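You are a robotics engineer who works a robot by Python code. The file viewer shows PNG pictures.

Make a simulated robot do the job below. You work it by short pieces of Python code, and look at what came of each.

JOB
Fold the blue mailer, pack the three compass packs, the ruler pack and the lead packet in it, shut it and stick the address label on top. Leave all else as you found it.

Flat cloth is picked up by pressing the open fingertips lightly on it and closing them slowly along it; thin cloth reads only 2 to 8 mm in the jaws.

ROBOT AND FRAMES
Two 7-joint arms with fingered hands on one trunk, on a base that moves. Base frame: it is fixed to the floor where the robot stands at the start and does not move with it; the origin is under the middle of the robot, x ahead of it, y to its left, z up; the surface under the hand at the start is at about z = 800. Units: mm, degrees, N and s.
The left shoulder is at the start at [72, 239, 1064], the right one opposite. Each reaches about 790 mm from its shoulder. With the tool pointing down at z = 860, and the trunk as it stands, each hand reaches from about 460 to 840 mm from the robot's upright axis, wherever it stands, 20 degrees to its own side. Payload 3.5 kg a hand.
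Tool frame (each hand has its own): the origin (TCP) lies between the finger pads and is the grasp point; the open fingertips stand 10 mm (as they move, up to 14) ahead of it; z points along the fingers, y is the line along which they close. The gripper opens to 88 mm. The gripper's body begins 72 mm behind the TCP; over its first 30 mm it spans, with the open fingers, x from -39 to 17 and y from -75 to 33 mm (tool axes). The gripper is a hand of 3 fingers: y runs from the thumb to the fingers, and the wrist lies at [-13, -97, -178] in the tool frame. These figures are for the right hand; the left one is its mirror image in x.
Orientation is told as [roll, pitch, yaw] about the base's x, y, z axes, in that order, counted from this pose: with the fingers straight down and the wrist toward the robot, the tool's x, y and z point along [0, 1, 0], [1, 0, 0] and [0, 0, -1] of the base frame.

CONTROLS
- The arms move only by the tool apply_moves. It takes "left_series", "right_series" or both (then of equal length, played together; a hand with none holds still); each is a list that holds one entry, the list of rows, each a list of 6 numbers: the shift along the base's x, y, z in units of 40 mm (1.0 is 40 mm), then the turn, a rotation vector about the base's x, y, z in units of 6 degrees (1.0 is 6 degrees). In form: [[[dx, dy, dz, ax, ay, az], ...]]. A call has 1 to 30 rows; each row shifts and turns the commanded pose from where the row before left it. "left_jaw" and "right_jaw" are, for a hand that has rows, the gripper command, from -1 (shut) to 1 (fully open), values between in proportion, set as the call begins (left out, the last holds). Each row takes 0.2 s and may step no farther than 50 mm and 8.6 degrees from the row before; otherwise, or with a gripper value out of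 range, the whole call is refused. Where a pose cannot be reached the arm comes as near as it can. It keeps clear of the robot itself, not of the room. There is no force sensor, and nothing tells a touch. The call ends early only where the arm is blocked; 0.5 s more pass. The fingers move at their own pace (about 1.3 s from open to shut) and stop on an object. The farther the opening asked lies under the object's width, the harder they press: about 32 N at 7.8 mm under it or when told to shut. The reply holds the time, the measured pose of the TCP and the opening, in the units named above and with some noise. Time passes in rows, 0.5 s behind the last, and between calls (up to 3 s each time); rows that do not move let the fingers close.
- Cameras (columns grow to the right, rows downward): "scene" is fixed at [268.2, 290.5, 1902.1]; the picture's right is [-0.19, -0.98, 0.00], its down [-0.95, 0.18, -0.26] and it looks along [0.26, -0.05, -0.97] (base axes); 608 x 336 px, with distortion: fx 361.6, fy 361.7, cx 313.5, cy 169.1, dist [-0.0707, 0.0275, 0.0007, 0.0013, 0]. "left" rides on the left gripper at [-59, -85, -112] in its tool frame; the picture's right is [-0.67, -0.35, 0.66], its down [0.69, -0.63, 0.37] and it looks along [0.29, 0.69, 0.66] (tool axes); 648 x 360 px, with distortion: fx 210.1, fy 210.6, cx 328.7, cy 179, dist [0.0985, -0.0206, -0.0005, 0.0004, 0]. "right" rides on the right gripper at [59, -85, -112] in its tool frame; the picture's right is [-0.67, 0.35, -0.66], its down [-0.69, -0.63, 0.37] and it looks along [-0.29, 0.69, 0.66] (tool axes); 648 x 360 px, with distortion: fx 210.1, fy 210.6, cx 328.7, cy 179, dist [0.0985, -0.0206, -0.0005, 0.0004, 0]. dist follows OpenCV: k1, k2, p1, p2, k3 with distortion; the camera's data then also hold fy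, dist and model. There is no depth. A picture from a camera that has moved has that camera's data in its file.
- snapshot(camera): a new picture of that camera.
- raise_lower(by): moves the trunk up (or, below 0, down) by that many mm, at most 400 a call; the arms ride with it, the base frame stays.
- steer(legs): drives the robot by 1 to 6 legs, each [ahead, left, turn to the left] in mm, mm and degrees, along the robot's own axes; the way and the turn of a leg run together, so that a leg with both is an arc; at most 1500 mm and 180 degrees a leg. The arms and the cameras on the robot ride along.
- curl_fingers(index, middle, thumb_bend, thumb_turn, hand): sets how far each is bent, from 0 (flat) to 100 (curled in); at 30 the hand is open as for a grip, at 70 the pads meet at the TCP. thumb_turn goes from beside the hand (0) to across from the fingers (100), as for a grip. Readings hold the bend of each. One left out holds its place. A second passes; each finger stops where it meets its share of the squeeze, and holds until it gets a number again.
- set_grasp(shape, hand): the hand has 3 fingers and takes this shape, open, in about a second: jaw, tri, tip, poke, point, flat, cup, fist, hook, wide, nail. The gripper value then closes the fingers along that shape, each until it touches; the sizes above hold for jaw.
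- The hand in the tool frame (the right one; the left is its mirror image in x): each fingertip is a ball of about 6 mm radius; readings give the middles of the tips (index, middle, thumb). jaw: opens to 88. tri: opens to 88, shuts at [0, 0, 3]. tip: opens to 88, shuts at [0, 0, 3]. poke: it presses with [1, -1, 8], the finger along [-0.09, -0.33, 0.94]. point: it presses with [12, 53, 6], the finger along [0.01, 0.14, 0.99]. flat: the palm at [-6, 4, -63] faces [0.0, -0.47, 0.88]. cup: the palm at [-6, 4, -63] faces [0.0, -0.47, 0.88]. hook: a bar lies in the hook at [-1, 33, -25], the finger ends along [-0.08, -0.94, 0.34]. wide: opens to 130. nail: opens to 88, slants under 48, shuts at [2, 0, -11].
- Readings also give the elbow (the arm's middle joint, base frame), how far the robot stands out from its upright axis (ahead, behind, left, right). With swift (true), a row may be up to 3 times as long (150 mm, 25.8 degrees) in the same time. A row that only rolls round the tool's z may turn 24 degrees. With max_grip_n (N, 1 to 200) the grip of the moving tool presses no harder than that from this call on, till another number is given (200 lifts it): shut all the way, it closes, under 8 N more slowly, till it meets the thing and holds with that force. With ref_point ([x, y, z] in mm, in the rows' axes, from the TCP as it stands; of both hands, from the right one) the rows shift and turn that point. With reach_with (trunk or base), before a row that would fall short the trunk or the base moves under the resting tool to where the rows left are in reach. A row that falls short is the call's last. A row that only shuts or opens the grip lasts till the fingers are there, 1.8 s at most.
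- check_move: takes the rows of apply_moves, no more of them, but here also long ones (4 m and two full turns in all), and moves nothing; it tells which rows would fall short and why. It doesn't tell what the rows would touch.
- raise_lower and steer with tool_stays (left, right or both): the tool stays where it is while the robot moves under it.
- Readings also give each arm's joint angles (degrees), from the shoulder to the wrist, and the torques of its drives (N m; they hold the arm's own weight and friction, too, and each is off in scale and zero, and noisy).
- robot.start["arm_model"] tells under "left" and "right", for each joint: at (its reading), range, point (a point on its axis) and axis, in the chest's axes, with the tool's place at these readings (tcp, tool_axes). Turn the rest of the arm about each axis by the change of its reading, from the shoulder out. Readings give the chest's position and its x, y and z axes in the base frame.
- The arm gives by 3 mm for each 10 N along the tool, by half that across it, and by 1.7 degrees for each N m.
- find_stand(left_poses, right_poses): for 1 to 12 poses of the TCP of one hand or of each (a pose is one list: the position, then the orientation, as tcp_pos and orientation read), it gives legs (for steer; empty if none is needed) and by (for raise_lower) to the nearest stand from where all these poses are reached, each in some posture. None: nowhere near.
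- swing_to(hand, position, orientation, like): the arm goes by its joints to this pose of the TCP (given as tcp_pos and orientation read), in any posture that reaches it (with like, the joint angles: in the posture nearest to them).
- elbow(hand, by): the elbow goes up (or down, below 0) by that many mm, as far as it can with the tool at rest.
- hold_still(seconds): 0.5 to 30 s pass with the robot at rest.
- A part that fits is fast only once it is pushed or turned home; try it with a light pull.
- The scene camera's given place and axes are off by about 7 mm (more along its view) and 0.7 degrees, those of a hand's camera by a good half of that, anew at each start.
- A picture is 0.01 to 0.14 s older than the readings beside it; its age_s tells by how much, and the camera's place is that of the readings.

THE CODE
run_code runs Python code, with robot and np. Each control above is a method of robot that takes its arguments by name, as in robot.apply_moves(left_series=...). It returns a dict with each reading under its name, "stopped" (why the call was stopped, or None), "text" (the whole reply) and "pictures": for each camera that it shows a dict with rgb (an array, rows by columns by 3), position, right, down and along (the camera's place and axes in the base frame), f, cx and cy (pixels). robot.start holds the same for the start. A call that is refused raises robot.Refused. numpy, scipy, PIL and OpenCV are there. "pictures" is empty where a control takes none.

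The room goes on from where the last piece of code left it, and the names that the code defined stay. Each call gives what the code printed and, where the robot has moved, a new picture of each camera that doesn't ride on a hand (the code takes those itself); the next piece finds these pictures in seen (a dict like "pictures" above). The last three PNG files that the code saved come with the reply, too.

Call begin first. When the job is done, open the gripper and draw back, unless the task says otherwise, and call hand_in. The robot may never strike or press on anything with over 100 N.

Request:
begin()

```text
The code runs in /workdir/runs/start0.
clock: 0.0
left_tcp_pos: [355.6, 432.5, 967.3]
left_orientation: [-0.1, 0.1, -0.1]
left_grip_width: 87.6
left_shape: jaw
left_bend: [30.0, 30.0, 30.0, 97.0]
left_fingertips: [[-4.9, 49.6, 2.5], [8.7, 50.8, 1.6], [0.5, -50.0, 1.7]]
left_joint angles: [-33.5, 75.7, 67.4, 132.8, 112.5, -89.8, 50.9]
left_joint torques: [0.48, 7.34, 5.06, -0.26, 0.03, 0.38, -0.01]
left_elbow: [-1.0, 530.4, 1047.5]
right_tcp_pos: [403.9, -8.5, 1077.2]
right_orientation: [-0.1, 0.1, 0.0]
right_grip_width: 87.2
right_shape: jaw
right_bend: [30.0, 30.0, 30.0, 97.0]
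right_fingertips: [[5.1, 48.6, 1.3], [-8.9, 50.6, 3.2], [0.2, -50.5, 1.0]]
right_joint angles: [136.4, 50.9, -75.8, 122.1, -124.1, 111.0, -114.6]
right_joint torques: [9.15, 2.67, 4.51, -3.11, -0.31, -0.17, 0.0]
right_elbow: [332.8, -308.8, 1270.7]
trunk travel left (down, up): [-150.0, 305.0]
robot x, y, heading: [1.6, -3.6, -0.2]
stands out: [469.0, 234.0, 597.0, 363.0]
chest position: [45.2, 1.6, 1067.2]
chest axes: [[0.9697, -0.0004, -0.2443], [0.0, 1.0, -0.0014], [0.2443, 0.0014, 0.9697]]
at 0 s; pictures: scene
```

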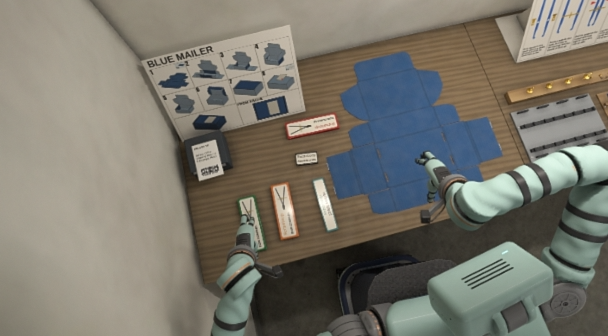

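```python
from PIL import Image
import json
print(robot.start.keys())
print(robot.start['arm_model'])
s=robot.snapshot(camera='scene'); print(s['text'])
def save(p,name,scale=2,crop=None):
    im=Image.fromarray(p['rgb'])
    if crop: im=im.crop(crop)
    im=im.resize((int(im.width*scale),int(im.height*scale)),Image.LANCZOS); im.save(name)
p=s['pictures']['scene']; print({k:v for k,v in p.items() if k!='rgb'})
save(p,'scene.png',3)
l=robot.snapshot(camera='left')['pictures']['left']; save(l,'left.png')
r=robot.snapshot(camera='right')['pictures']['right']; save(r,'right.png')
print({k:v for k,v in l.items() if k!='rgb'})
```

```text
dict_keys(['stopped', 'text', 'clock', 'left_tcp_pos', 'left_orientation', 'left_grip_width', 'left_shape', 'left_bend', 'left_fingertips', 'left_joint angles', 'left_joint torques', 'left_elbow', 'right_tcp_pos', 'right_orientation', 'right_grip_width', 'right_shape', 'right_bend', 'right_fingertips', 'right_joint angles', 'right_joint torques', 'right_elbow', 'trunk travel left (down, up)', 'robot x, y, heading', 'stands out', 'chest position', 'chest axes', 'pictures', 'arm_model'])
{'left': {'at': [-33.5, 75.74, 67.4, 132.82, 112.5, -89.85, 50.88], 'range': [[-66.0, 170.0], [-23.0, 147.0], [-147.0, 147.0], [2.0, 144.0], [-164.0, 164.0], [-164.0, 164.0], [-172.0, 172.0]], 'point': [[36.9, 171.5, 0.9], [25.9, 237.9, 4.1], [-0.1, 323.1, -10.6], [-39.0, 531.5, -28.5], [38.1, 521.3, 27.6], [183.6, 443.4, 130.4], [226.5, 443.4, 95.9]], 'axis': [[0.0011, -0.9549, -0.2969], [0.8352, 0.1641, -0.5248], [0.2878, -0.9437, 0.1629], [0.5911, 0.0412, -0.8056], [-0.7483, 0.4008, -0.5286], [-0.811, -0.5454, -0.2116], [-0.7797, -0.0006, 0.6262]], 'slides': [False, False, False, False, False, False, False], 'tcp': [321.2, 430.9, -18.2], 'tool_axes': [[0.0007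, 1.0, 0.0019], [0.9693, -0.0011, 0.2458], [0.2458, 0.0017, -0.9693]]}, 'right': {'at': [136.43, 50.92, -75.81, 122.11, -124.06, 111.04, -114.56], 'range': [[-66.0, 170.0], [-23.0, 147.0], [-147.0, 147.0], [2.0, 144.0], [-164.0, 164.0], [-164.0, 164.0], [-172.0, 172.0]], 'point': [[37.0, -174.5, 0.4], [50.7, -231.8, 33.2], [102.3, -263.7, 100.1], [228.3, -311.2, 264.9], [232.3, -215.9, 274.6], [205.0, -25.4, 247.1], [247.8, -25.3, 212.6]], 'axis': [[-0.0004, -0.9558, 0.2942], [0.7264, -0.2025, -0.6568], [0.5713, -0.3533, 0.7408], [-0.7979, -0.0276, 0.6022], [-0.1408, 0.9799, -0.1417], [-0.104, 0.3616, -0.9265], [0.7794, 0.002, -0.6265]], 'slides': [False, False, False, False, False, False, False], 'tcp': [342.5, -12.3, 98.5], 'tool_axes': [[-0.001, 1.0, 0.0018], [0.9694, 0.0006, 0.2454], [0.2454, 0.002, -0.9694]]}}
taken
{'position': array([ 268.2,  290.5, 1902.1]), 'right': array([-0.1915, -0.9815,  0.    ]), 'down': array([-0.9475,  0.1849, -0.2608]), 'along': array([ 0.2559, -0.0499, -0.9654]), 'f': 361.6, 'cx': 313.5, 'cy': 169.1, 'fy': 361.7, 'dist': array([-0.0707,  0.0275,  0.0007,  0.0013,  0.    ]), 'model': 'radial', 'age_s': 0.048}
{'position': array([ 270.7,  375. , 1079.7]), 'right': array([-0.3496, -0.6715, -0.6534]), 'down': array([-0.6295,  0.6849, -0.3669]), 'along': array([ 0.6939,  0.2831, -0.6621]), 'f': 210.1, 'cx': 328.7, 'cy': 179.0, 'fy': 210.6, 'dist': array([ 0.0985, -0.0206, -0.0005,  0.0004,  0.    ]), 'model': 'radial', 'age_s': 0.025}
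at 0 s; pictures: scene.png, left.png, right.png
```

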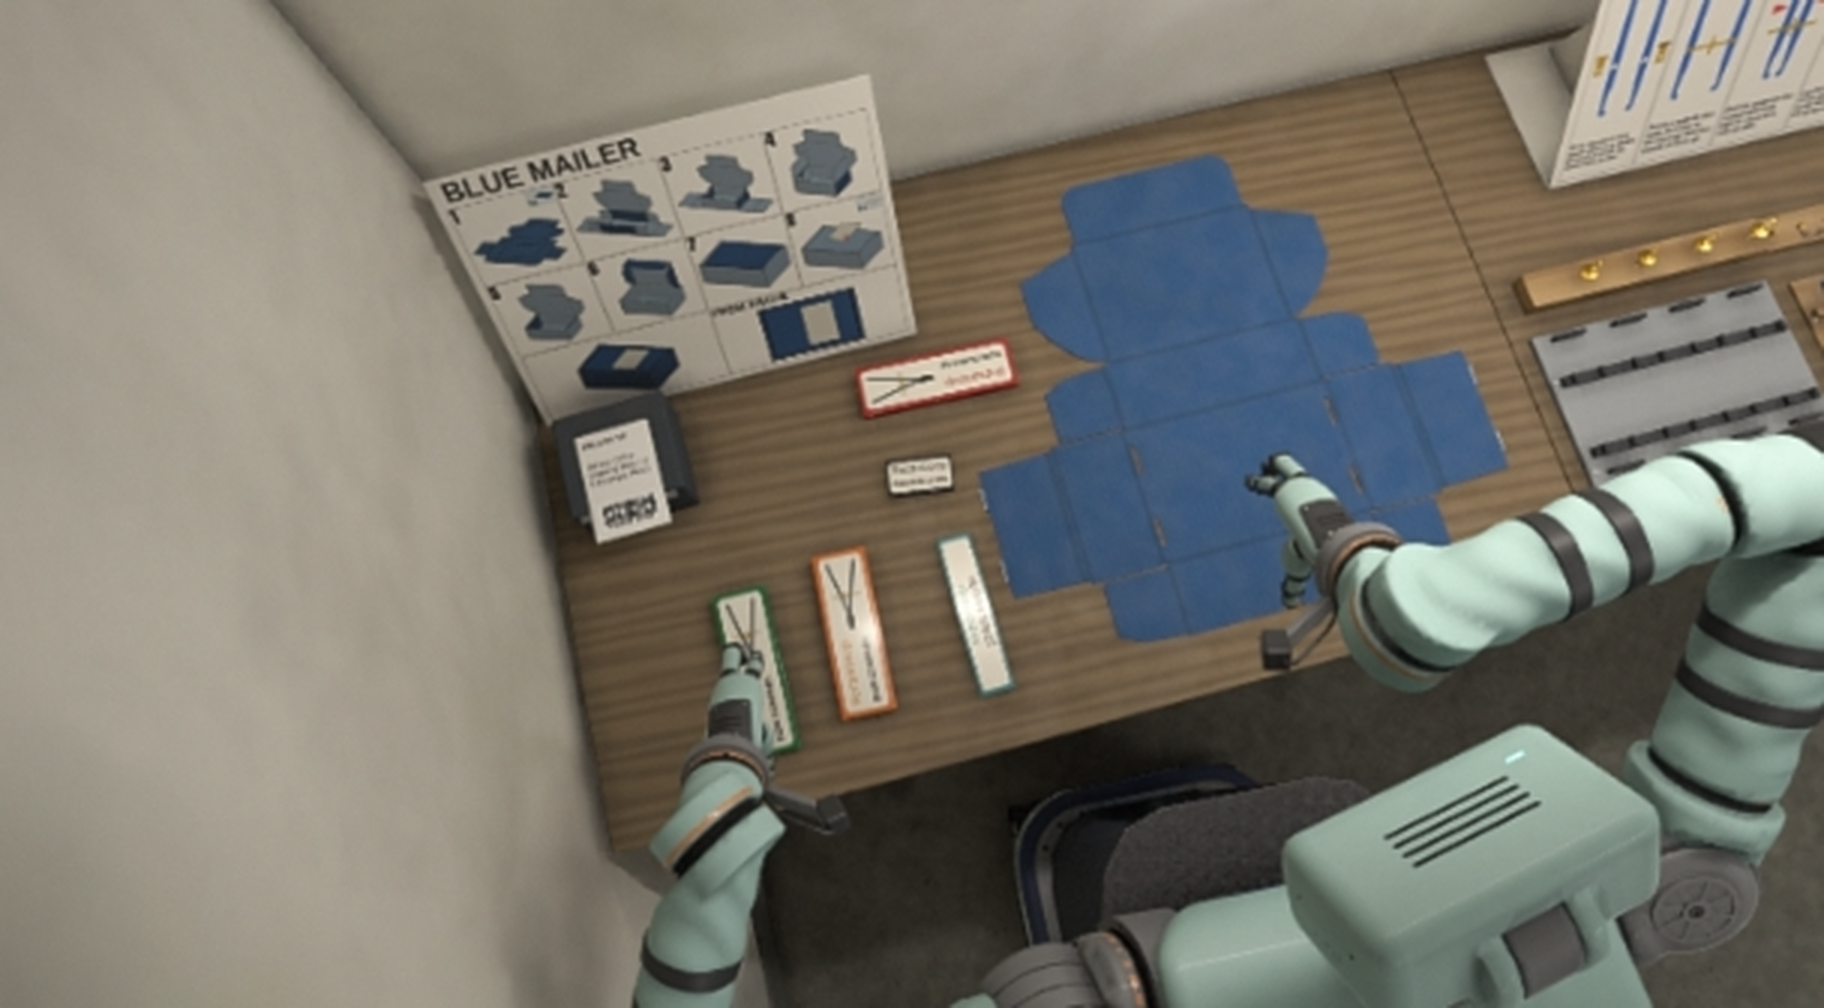

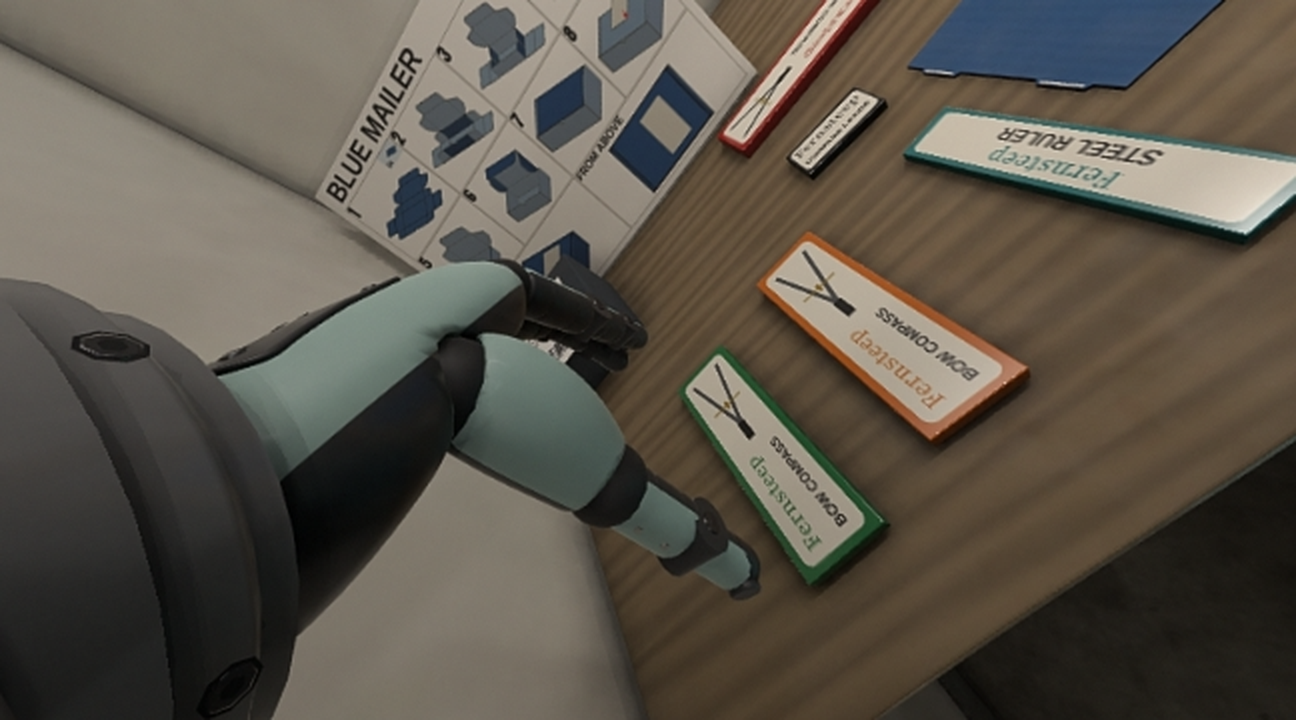

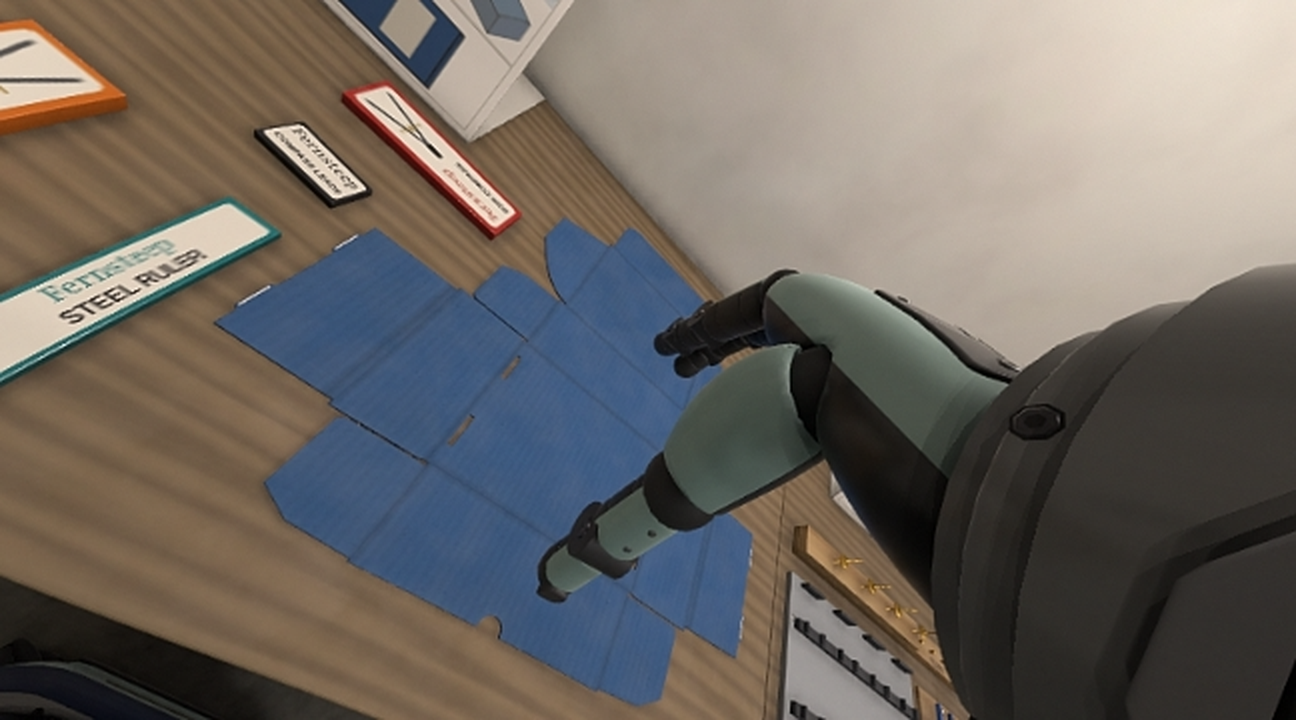

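```python
lib = r'''
import numpy as np, cv2
from PIL import Image, ImageDraw
from scipy.spatial.transform import Rotation as Rot
R0=np.array([[0,1,0],[1,0,0],[0,0,-1.]]).T
def ori2R(o): return Rot.from_euler('xyz',o,degrees=True).as_matrix()@R0
def R2ori(R): return Rot.from_matrix(R@R0.T).as_euler('xyz',degrees=True)
def nrm(v):
    v=np.array(v,float); return v/np.linalg.norm(v)
def Rzy(z,y):
    z=nrm(z); y=np.array(y,float); y=nrm(y-z*(y@z)); return np.array([np.cross(y,z),y,z]).T
def rv(ax,deg): return Rot.from_rotvec(nrm(ax)*np.radians(deg)).as_matrix()
def camR(p):
    M=np.array([p['right'],p['down'],p['along']],float)
    u,s,vt=np.linalg.svd(M); return u@vt
def K(p): return np.array([[p['f'],0,p['cx']],[0,p.get('fy',p['f']),p['cy']],[0,0,1.]])
def proj(p,P):
    P=np.array(P,float); sh=P.shape[:-1]; Q=(P.reshape(-1,3)-p['position'])@camR(p).T
    z=np.where(Q[:,2]>1e-3,Q[:,2],np.nan)
    x=Q[:,0]/z; y=Q[:,1]/z; k1,k2,p1,p2,k3=p['dist']; r2=x*x+y*y
    r2=np.where(r2>3.6,np.nan,r2)
    f=1+k1*r2+k2*r2*r2+k3*r2**3
    xd=x*f+2*p1*x*y+p2*(r2+2*x*x); yd=y*f+p1*(r2+2*y*y)+2*p2*x*y
    return np.stack([p['f']*xd+p['cx'],p.get('fy',p['f'])*yd+p['cy']],-1).reshape(sh+(2,))
def ray(p,uv):
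    q=cv2.undistortPointsIter(np.array(uv,float).reshape(-1,1,2),K(p),np.array(p['dist'],float),None,None,(3,100,1e-9)).reshape(-1,2)
    d=np.c_[q,np.ones(len(q))]@camR(p); return d/np.linalg.norm(d,axis=1)[:,None]
def onz(p,uv,z):
    d=ray(p,uv); t=(z-p['position'][2])/d[:,2]; return p['position']+d*t[:,None]
def onplane(p,uv,P0,n):
    d=ray(p,uv); n=np.array(n,float); t=((np.array(P0)-p['position'])@n)/(d@n); return p['position']+d*t[:,None]
def tri(obs):
    A=np.zeros((3,3)); b=np.zeros(3)
    for p,uv in obs:
        d=ray(p,uv)[0]; M=np.eye(3)-np.outer(d,d); A+=M; b+=M@p['position']
    X=np.linalg.solve(A,b)
    return X,[float(np.linalg.norm(proj(p,X)-np.array(uv))) for p,uv in obs]
def warp(p,P):
    uv=np.nan_to_num(proj(p,P),nan=-10).astype(np.float32)
    return cv2.remap(p['rgb'],uv[...,0],uv[...,1],cv2.INTER_CUBIC)
def ortho(p,x0,x1,y0,y1,z,s=2,name=None,grid=50):
    xs=x1-np.arange(int((x1-x0)*s))/s; ys=y1-np.arange(int((y1-y0)*s))/s
    X,Y=np.meshgrid(xs,ys,indexing='ij'); im=warp(p,np.stack([X,Y,np.full_like(X,z)],-1))
    I=Image.fromarray(im)
    if grid:
        d=ImageDraw.Draw(I)
        for x in range(int(np.ceil(x0/grid)*grid),int(x1)+1,grid):
            d.text((2,(x1-x)*s),str(x),fill=(255,255,0))
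            for y in range(int(np.ceil(y0/grid)*grid),int(y1)+1,grid):
                u,v=(y1-y)*s,(x1-x)*s; d.line([u-4,v,u+4,v],fill=(255,255,0)); d.line([u,v-4,u,v+4],fill=(255,255,0))
        for y in range(int(np.ceil(y0/grid)*grid),int(y1)+1,grid): d.text(((y1-y)*s,2),str(y),fill=(255,255,0))
    if name: I.save(name)
    return I
def virt(p,target,fov=60,W=1200,H=800,up=(0,0,1),name=None):
    a=nrm(np.array(target,float)-p['position']); r=nrm(np.cross(a,up)); d=np.cross(a,r)
    f=W/2/np.tan(np.radians(fov/2))
    U,V=np.meshgrid((np.arange(W)-W/2)/f,(np.arange(H)-H/2)/f)
    P=p['position']+100*(a+U[...,None]*r+V[...,None]*d)
    im=warp(p,P)
    q=dict(rgb=im,position=p['position'],right=r,down=d,along=a,f=f,fy=f,cx=W/2,cy=H/2,dist=np.zeros(5))
    if name: Image.fromarray(im).save(name)
    return q
def save(p,name,scale=2,crop=None,gain=1.0):
    im=Image.fromarray(np.clip(p['rgb']*float(gain),0,255).astype(np.uint8))
    if crop: im=im.crop(crop)
    im=im.resize((int(im.width*scale),int(im.height*scale)),Image.LANCZOS); im.save(name)
'''
open('lib.py','w').write(lib); exec(lib)
np.set_printoptions(precision=1,suppress=True,linewidth=160)
S0=p; L0=l; R0p=r
ortho(S0,200,900,-400,700,800,1.4,'o_scene.png')
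ortho(R0p,200,900,-400,700,800,1.4,'o_r.png')
ortho(L0,200,900,-400,700,800,1.4,'o_l.png')
```

```text
at 0 s; pictures: o_scene.png, o_r.png, o_l.png
```

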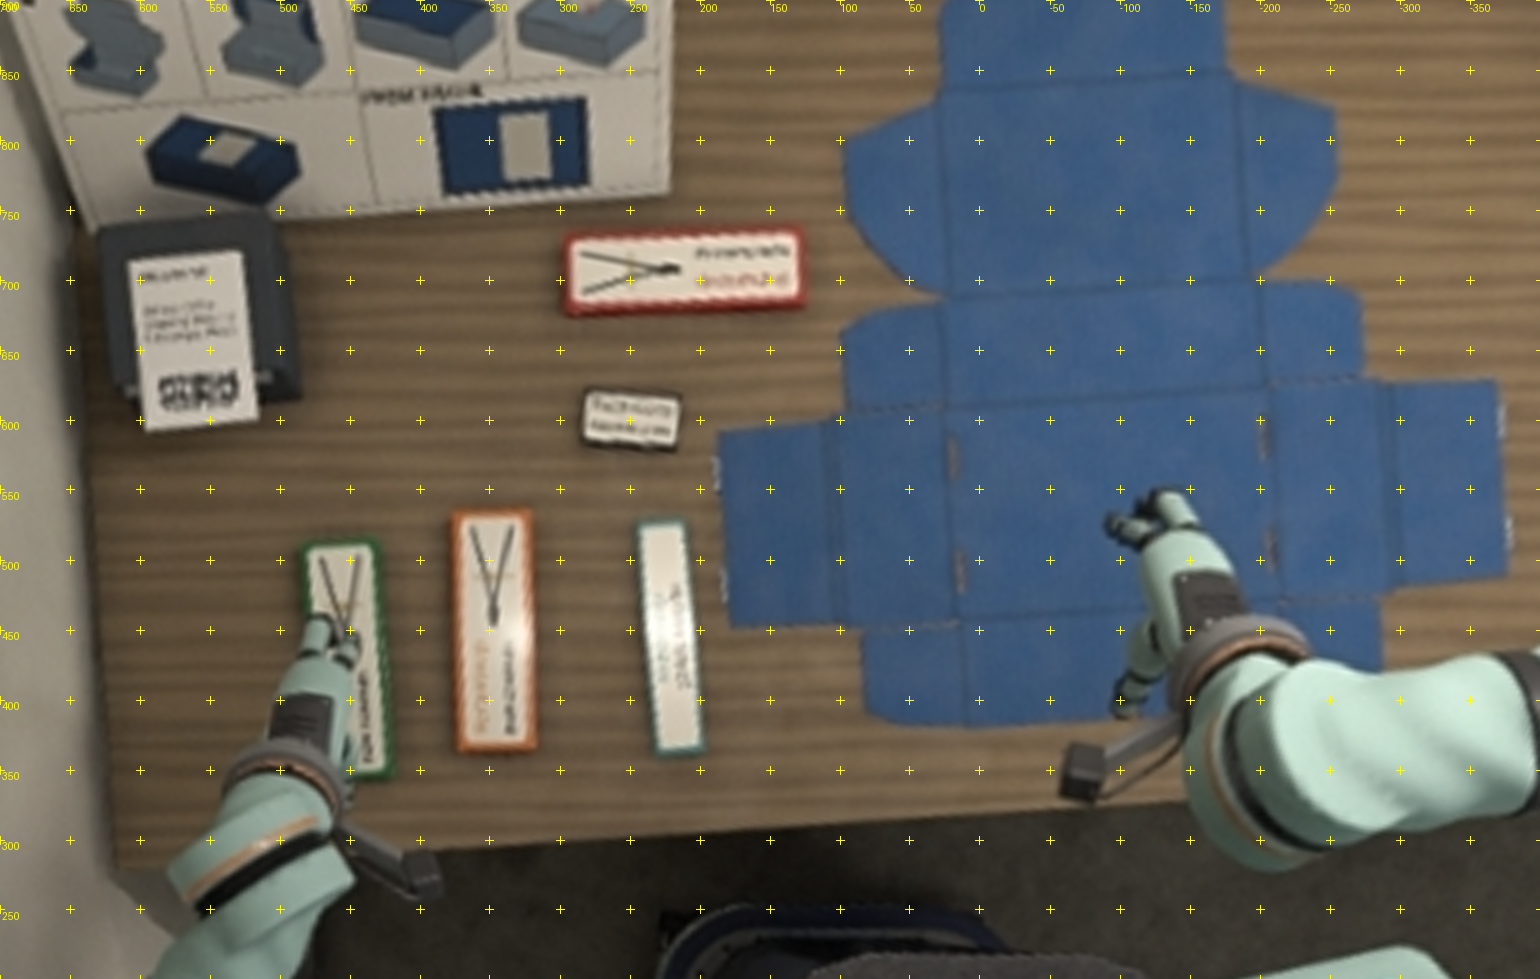

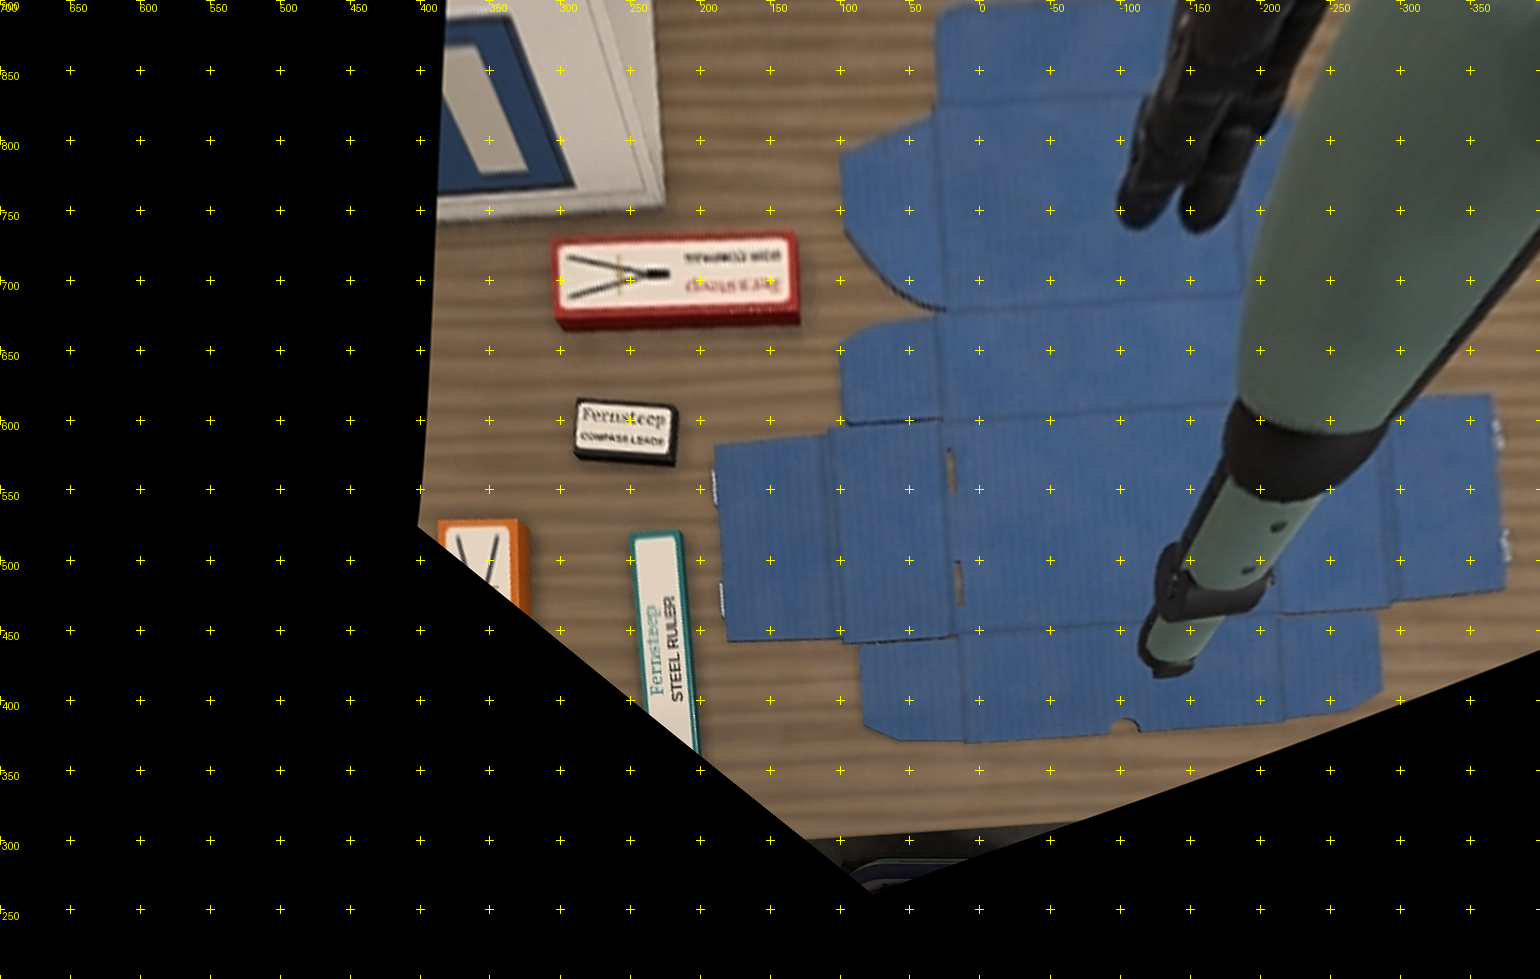

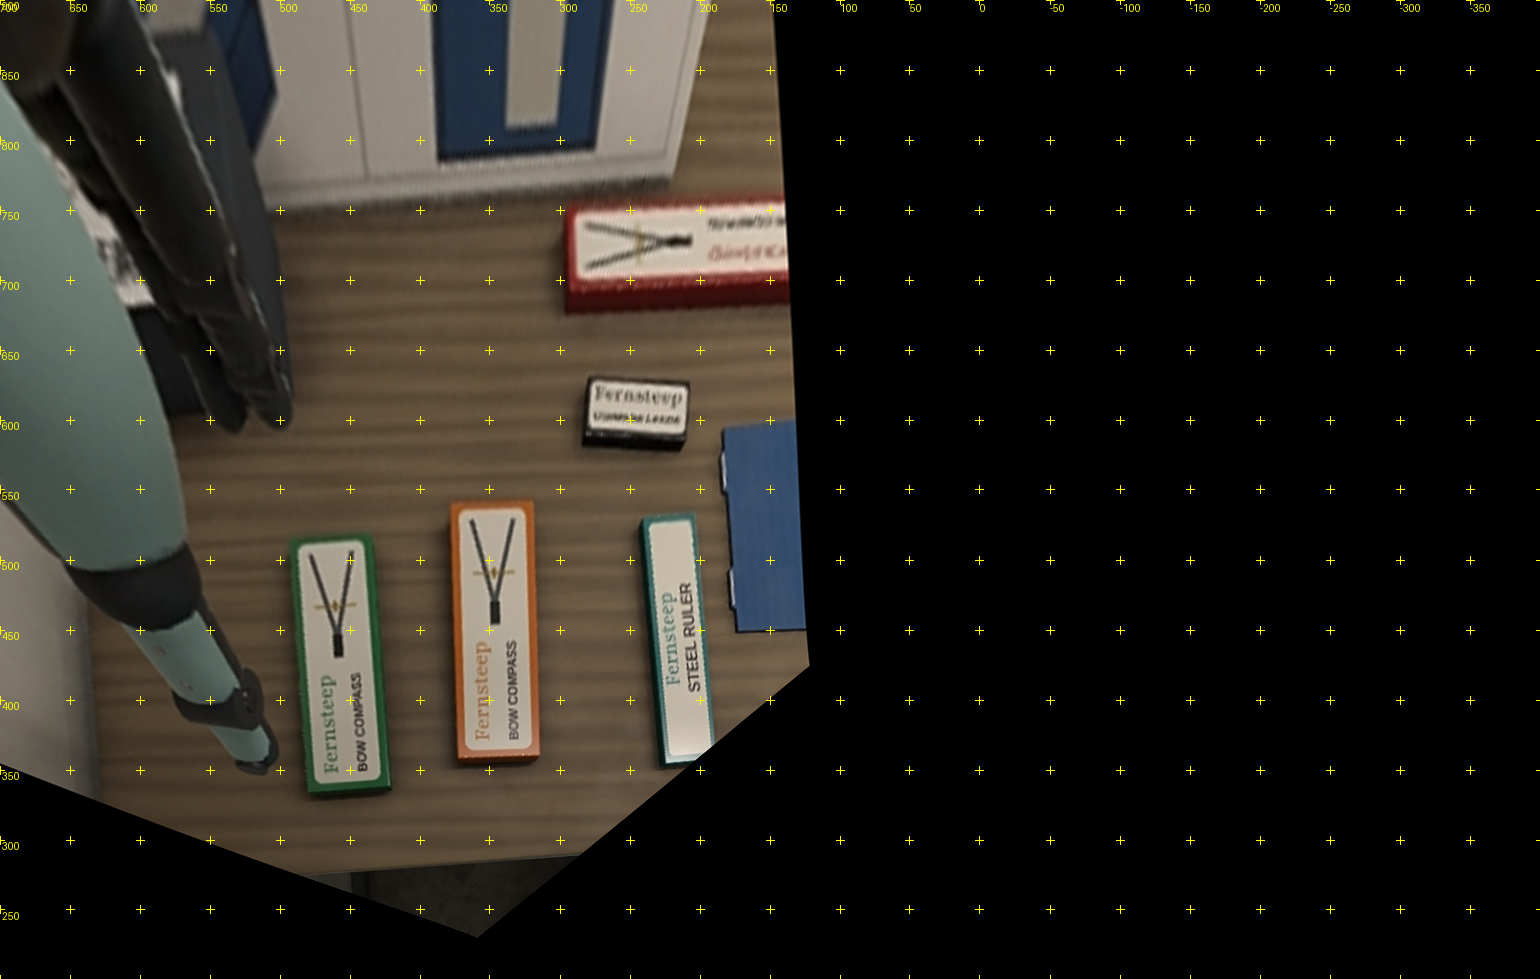

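```python
lib2 = r'''
from scipy.spatial.transform import Slerp
ST={}   # last readings
CMD={}  # commanded pose estimates
def upd(res):
    for k,v in res.items():
        if k not in('text','pictures'): ST[k]=v
    return res
def meas(h): return np.array(ST[h+'_tcp_pos'],float), ori2R(ST[h+'_orientation'])
def sync(*hs):
    for h in hs or ('left','right'): CMD[h]=meas(h)
def angd(Ra,Rb): return np.degrees(np.linalg.norm(Rot.from_matrix(Rb@Ra.T).as_rotvec()))
def interp(a,b,n,ref=None):
    w=Rot.from_matrix(b[1]@a[1].T).as_rotvec(); out=[]
    ref=np.zeros(3) if ref is None else np.array(ref,float)
    pa=a[0]+a[1]@ref; pb=np.array(b[0],float)+b[1]@ref
    for i in range(1,n+1):
        t=i/n; R=Rot.from_rotvec(w*t).as_matrix()@a[1]
        out.append((pa+(pb-pa)*t-R@ref,R))
    return out
def nsteps(a,b,v,w): return max(1,int(np.ceil(np.linalg.norm(np.array(b[0])-a[0])/v-1e-6)),int(np.ceil(angd(a[1],b[1])/w-1e-6)))
def rows_of(a,poses):
    rows=[]
    for b in poses:
        rows.append([float(x) for x in np.r_[(np.array(b[0])-a[0])/40,np.degrees(Rot.from_matrix(b[1]@a[1].T).as_rotvec())/6]]); a=(np.array(b[0],float),b[1])
    return rows
def status(hs=('left','right')):
    for h in hs:
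        m=meas(h); c=CMD[h]
        print(h,'pos',m[0],'ori',np.array(ST[h+'_orientation']),'err',m[0]-c[0],'aerr',np.degrees(Rot.from_matrix(m[1]@c[1].T).as_rotvec()),'w',ST[h+'_grip_width'],'q',np.round(ST[h+'_joint angles']).astype(int).tolist())
def play(left=None,right=None,quiet=False,**kw):
    P={h:list(v) for h,v in (('left',left),('right',right)) if v}
    n=max(len(v) for v in P.values())
    for h in P: P[h]+= [P[h][-1]]*(n-len(P[h]))
    for i in range(0,n,30):
        a={h+'_series':[rows_of(CMD[h],P[h][i:i+30])] for h in P}
        res=upd(robot.apply_moves(**a,**kw))
        for h in P: q=P[h][i:i+30][-1]; CMD[h]=(np.array(q[0],float),q[1])
        if res['stopped']:
            print('STOPPED:',res['stopped']); print(res['text'][:600]); status(P); sync(*P); raise RuntimeError('stopped')
    if not quiet: status(P)
    return res
def plan(h,ways,v=30,w=7,ref=None,start=None):
    a=start or CMD[h]; out=[]
    for b in ways:
        b=(np.array(b[0],float),a[1] if b[1] is None else b[1])
        out+=interp(a,b,nsteps(a,b,v,w),ref); a=b
    return out
def go(h,pos,R=None,v=30,w=7,ref=None,**kw):
    return play(**{h:plan(h,[(pos,R)],v,w,ref)},**kw)
def go2(l,r,v=30,w=7,**kw):
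    l=(np.array(l[0],float),CMD['left'][1] if l[1] is None else l[1]); r=(np.array(r[0],float),CMD['right'][1] if r[1] is None else r[1])
    n=max(nsteps(CMD['left'],l,v,w),nsteps(CMD['right'],r,v,w))
    return play(left=interp(CMD['left'],l,n),right=interp(CMD['right'],r,n),**kw)
def rel(h,d,**kw): return go(h,CMD[h][0]+np.array(d,float),**kw)
def chk(h,ways,v=45,w=8):
    a=CMD[h]; P=[]
    for b in ways: P.append((np.array(b[0],float),b[1]))
    res=robot.check_move(**{h+'_series':[rows_of(a,P)]}); print(res['text']); return res
def snap(c):
    res=robot.snapshot(camera=c); return res['pictures'][c]
CAMP={'left':np.array([-59,-85,-112.]),'right':np.array([59,-85,-112.])}
CAMA={'left':nrm([.29,.69,.66]),'right':nrm([-.29,.69,.66])}
def jaw(h,val,n=1,**kw): return play(**{h:[CMD[h]]*n,h+'_jaw':val},**kw)
def tips(h):
    p,R=meas(h); return p+np.array(ST[h+'_fingertips'])@R.T
'''
open('lib2.py','w').write(lib2); exec(lib2)
upd(robot.start); 
CMD['left']=(np.array(ST['left_tcp_pos']),ori2R([0,0,0])); CMD['right']=(np.array(ST['right_tcp_pos']),ori2R([0,0,0]))
R=ori2R([0,-35,-10]); print(R@CAMA['left'], R@CAMP['left'])
chk('left',[([540,400,1020],R)])
```

```text
[ 1.   0.1 -0.1] [-142.1  -34.9   43. ]
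every row is in reach
left fingertips at the last pose, as now bent (base frame): [[578.0, 388.0, 1049.0], [582.0, 402.0, 1048.0], [499.0, 407.0, 993.0]]
at 0 s; pictures: scene
```

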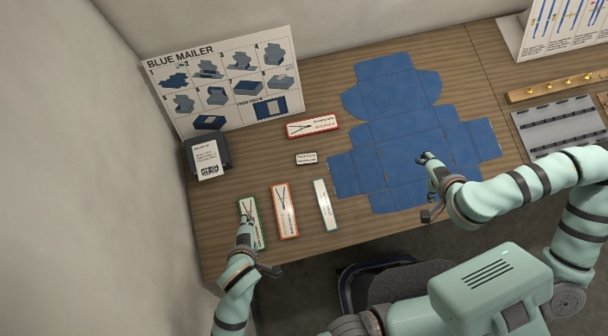

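```python
R=ori2R([0,-15,10])
go('left',[560,470,1010],R)
go('left',[670,520,1000],R)
a=snap('left'); save(a,'left.png')
virt(a,[790,420,930],fov=80,W=1400,H=1000,name='v.png')
```

```text
left pos [ 558.9  469.7 1011.9] ori [ -0.1 -14.8   9.9] err [-1.1 -0.3  1.9] aerr [-0.1  0.2 -0.1] w 87.6 q [-22, 111, 39, 102, 91, -51, 56]
left pos [ 669.3  519.2 1001.3] ori [ -0.2 -14.6   9.9] err [-0.7 -0.8  1.3] aerr [-0.3  0.4 -0.2] w 87.6 q [-52, 137, 47, 60, 131, -32, 15]
at 4 s; pictures: scene, left.png, v.png
```

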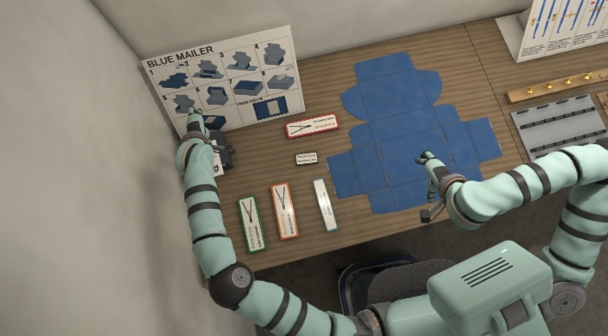

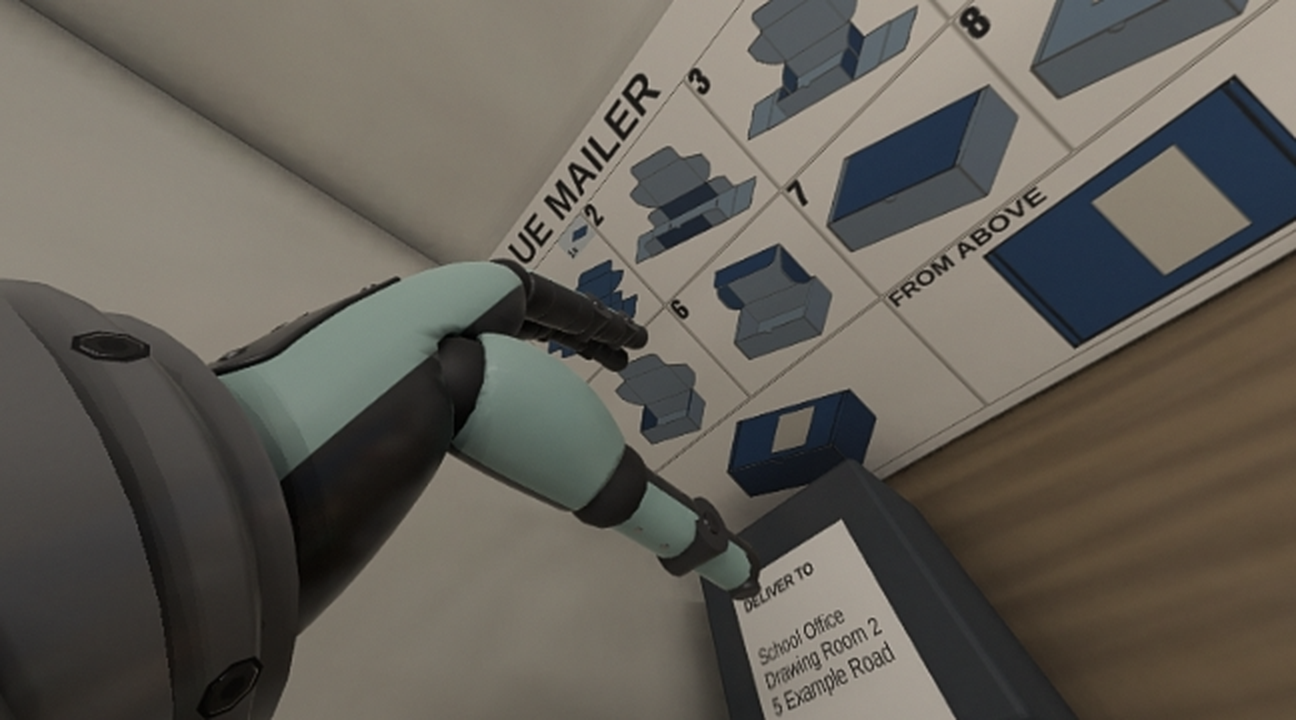

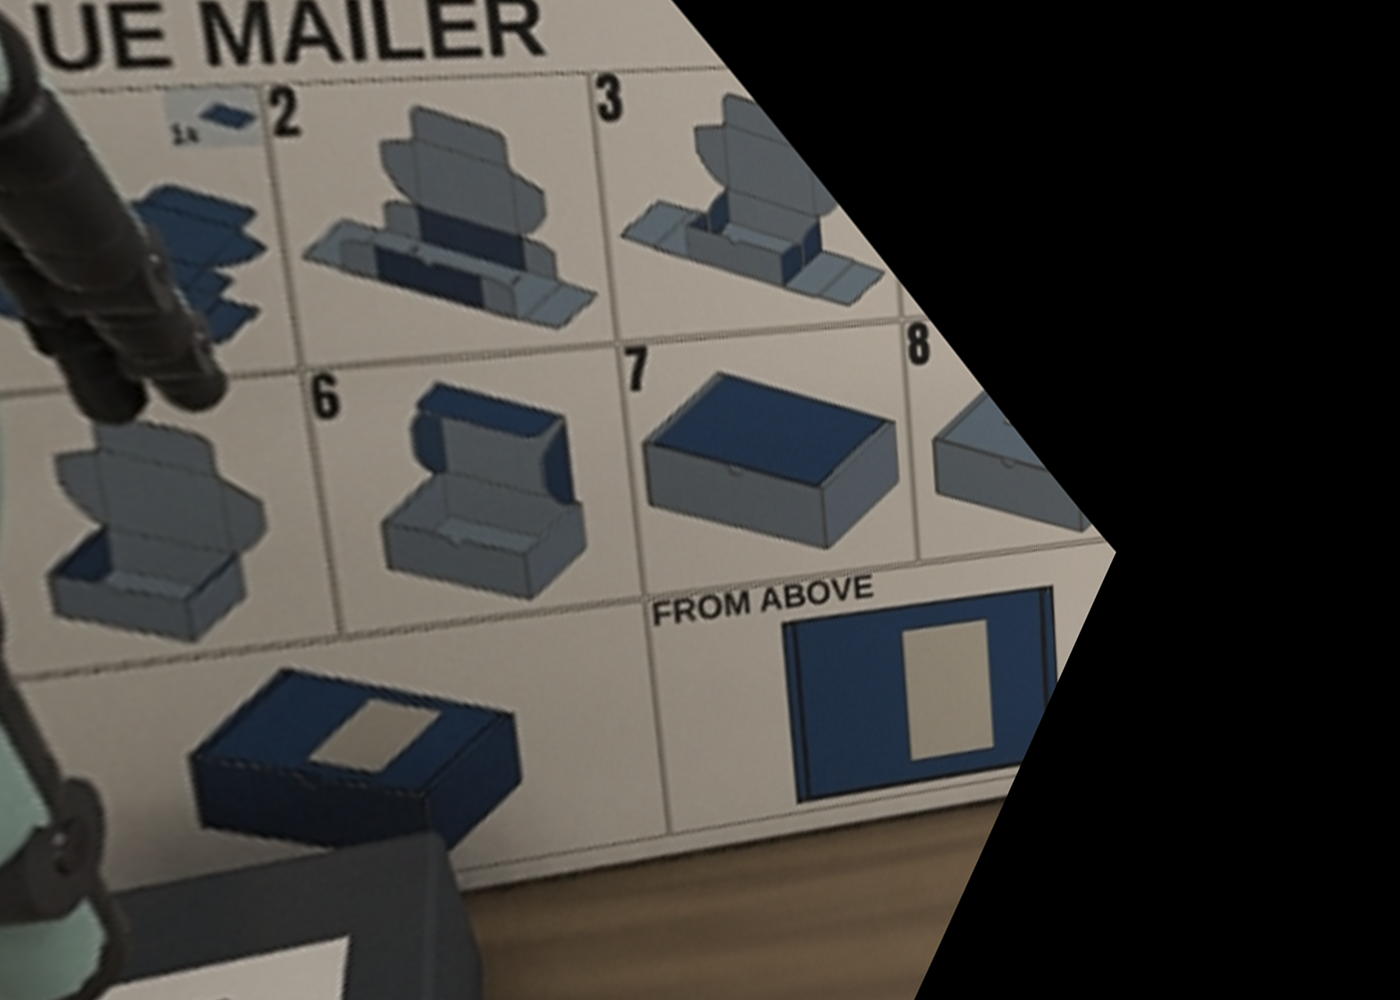

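```python
print(ST['left_elbow'])
go('left',[690,400,1000],ori2R([0,-20,0]))
a2=snap('left'); 
virt(a2,[800,330,950],fov=80,W=1400,H=1000,name='v.png')
go('left',[700,350,960],ori2R([0,-20,0]))
a3=snap('left'); 
virt(a3,[800,330,900],fov=90,W=1400,H=1000,name='v2.png')
```

```text
[245.9, 450.3, 1186.3]
left pos [ 689.1  401.1 1002.6] ori [ -0.2 -19.7  -0.1] err [-0.9  1.1  2.6] aerr [-0.2  0.3 -0.2] w 87.6 q [-42, 143, 38, 75, 115, -18, 30]
left pos [698.1 349.  961.7] ori [ -0.1 -19.7   0. ] err [-1.9 -1.   1.7] aerr [-0.1  0.3 -0. ] w 87.6 q [-51, 146, 47, 78, 81, -20, 65]
at 7 s; pictures: scene, v.png, v2.png
```

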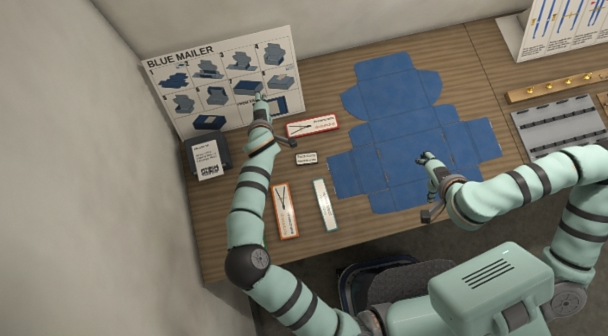

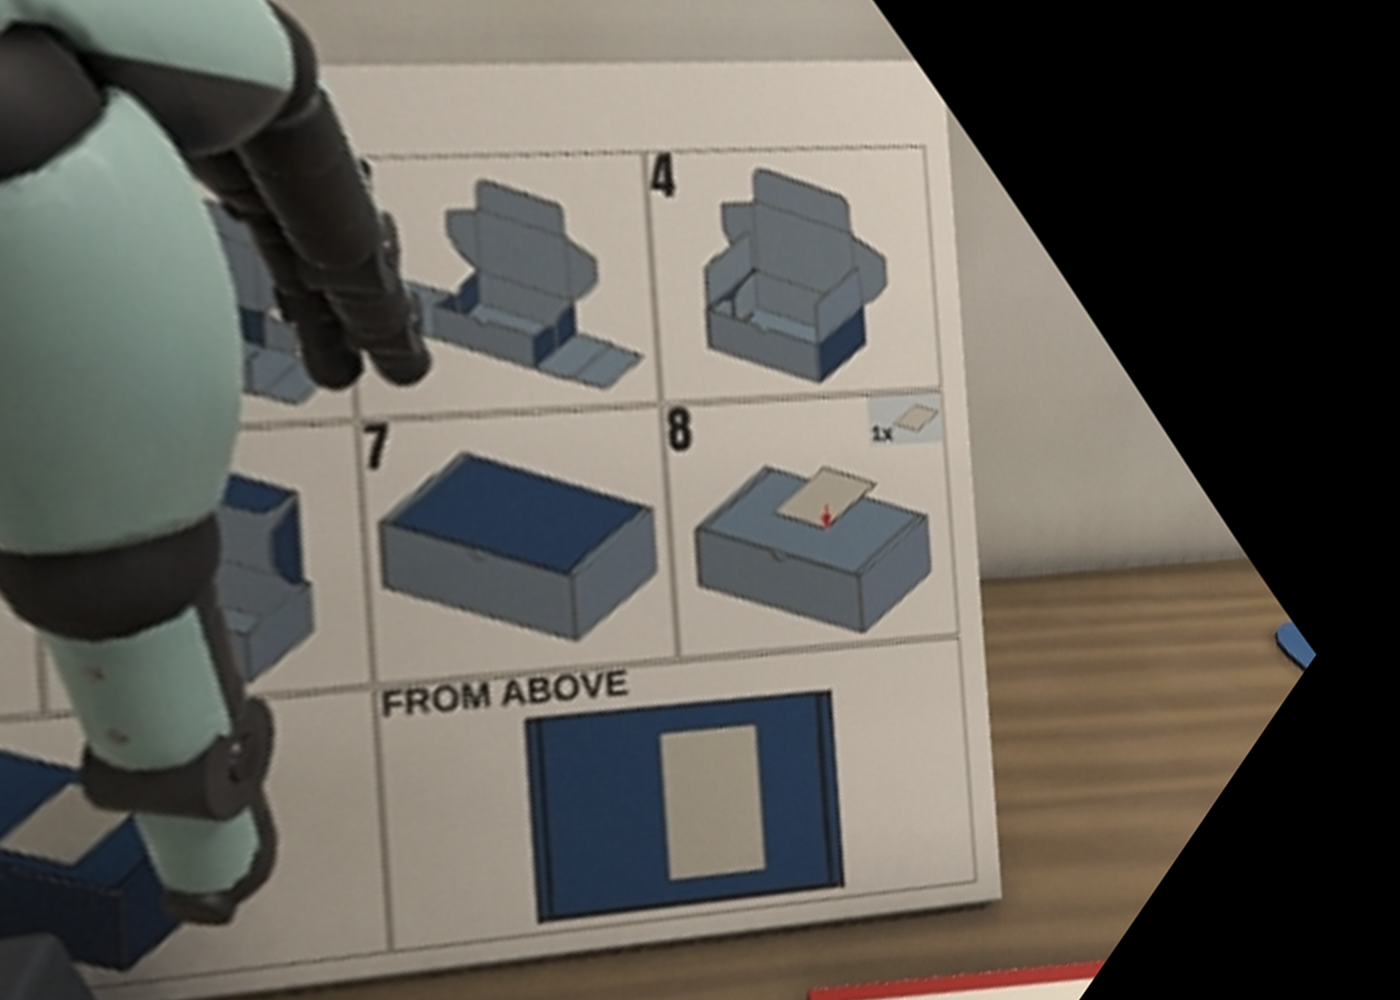

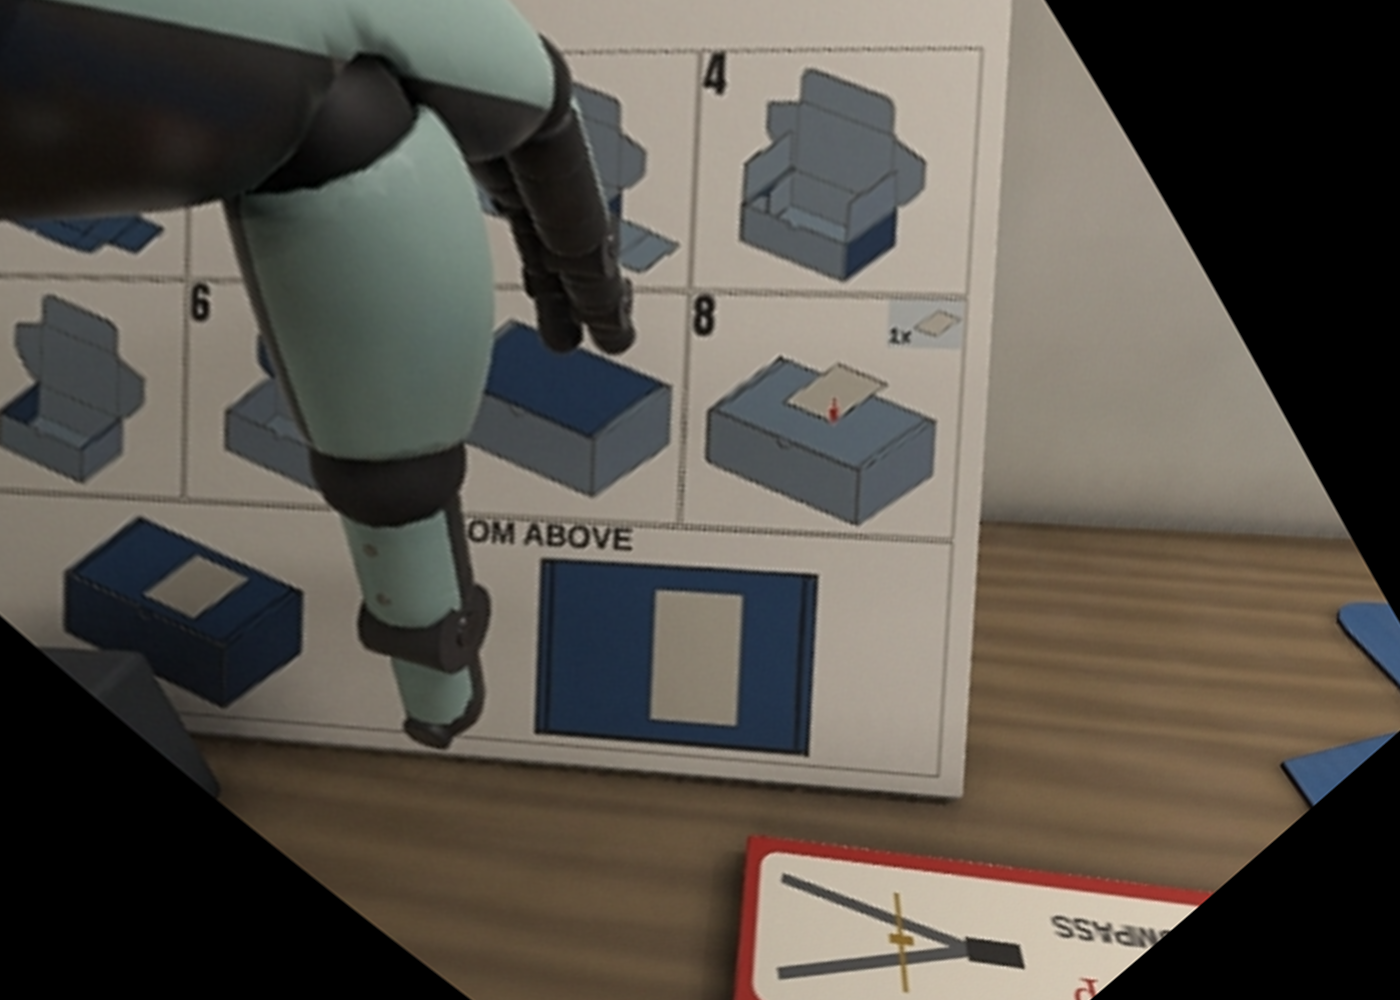

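```python
BOARD=[a,a2,a3]
go('left',[560,330,1020],ori2R([0,0,0]))
V=[]
# right camera looking down on the blank
for pos,o in (([480,-130,1050],[0,20,0]),([560,-200,1000],[0,20,0]),([560,-330,980],[0,15,0])):
    go('right',pos,ori2R(o)); V.append(snap('right'))
for i,q in enumerate(V): ortho(q,330,950,-420,250,800,2,f'o{i}.png')
```

```text
left pos [ 559.2  330.2 1022.6] ori [ 0.1 -0.3  0. ] err [-0.8  0.2  2.6] aerr [ 0.1 -0.3  0. ] w 87.6 q [-26, 130, 46, 101, 115, -59, 56]
right pos [ 479.7 -131.4 1051.5] ori [-0.1 20.2  0.3] err [-0.3 -1.4  1.5] aerr [-0.1  0.2  0.3] w 87.3 q [125, 68, -81, 108, -111, 106, -146]
right pos [ 559.9 -202.1 1001. ] ori [-0.1 20.3  0.3] err [-0.1 -2.1  1. ] aerr [-0.1  0.3  0.3] w 87.3 q [116, 70, -85, 95, -112, 97, -159]
right pos [ 559.6 -332.7  980.1] ori [ 0.1 15.   0. ] err [-0.4 -2.7  0.1] aerr [ 0.1 -0.  -0. ] w 87.3 q [108, 87, -84, 98, -111, 86, -169]
at 14 s; pictures: scene, o0.png, o1.png, o2.png
```

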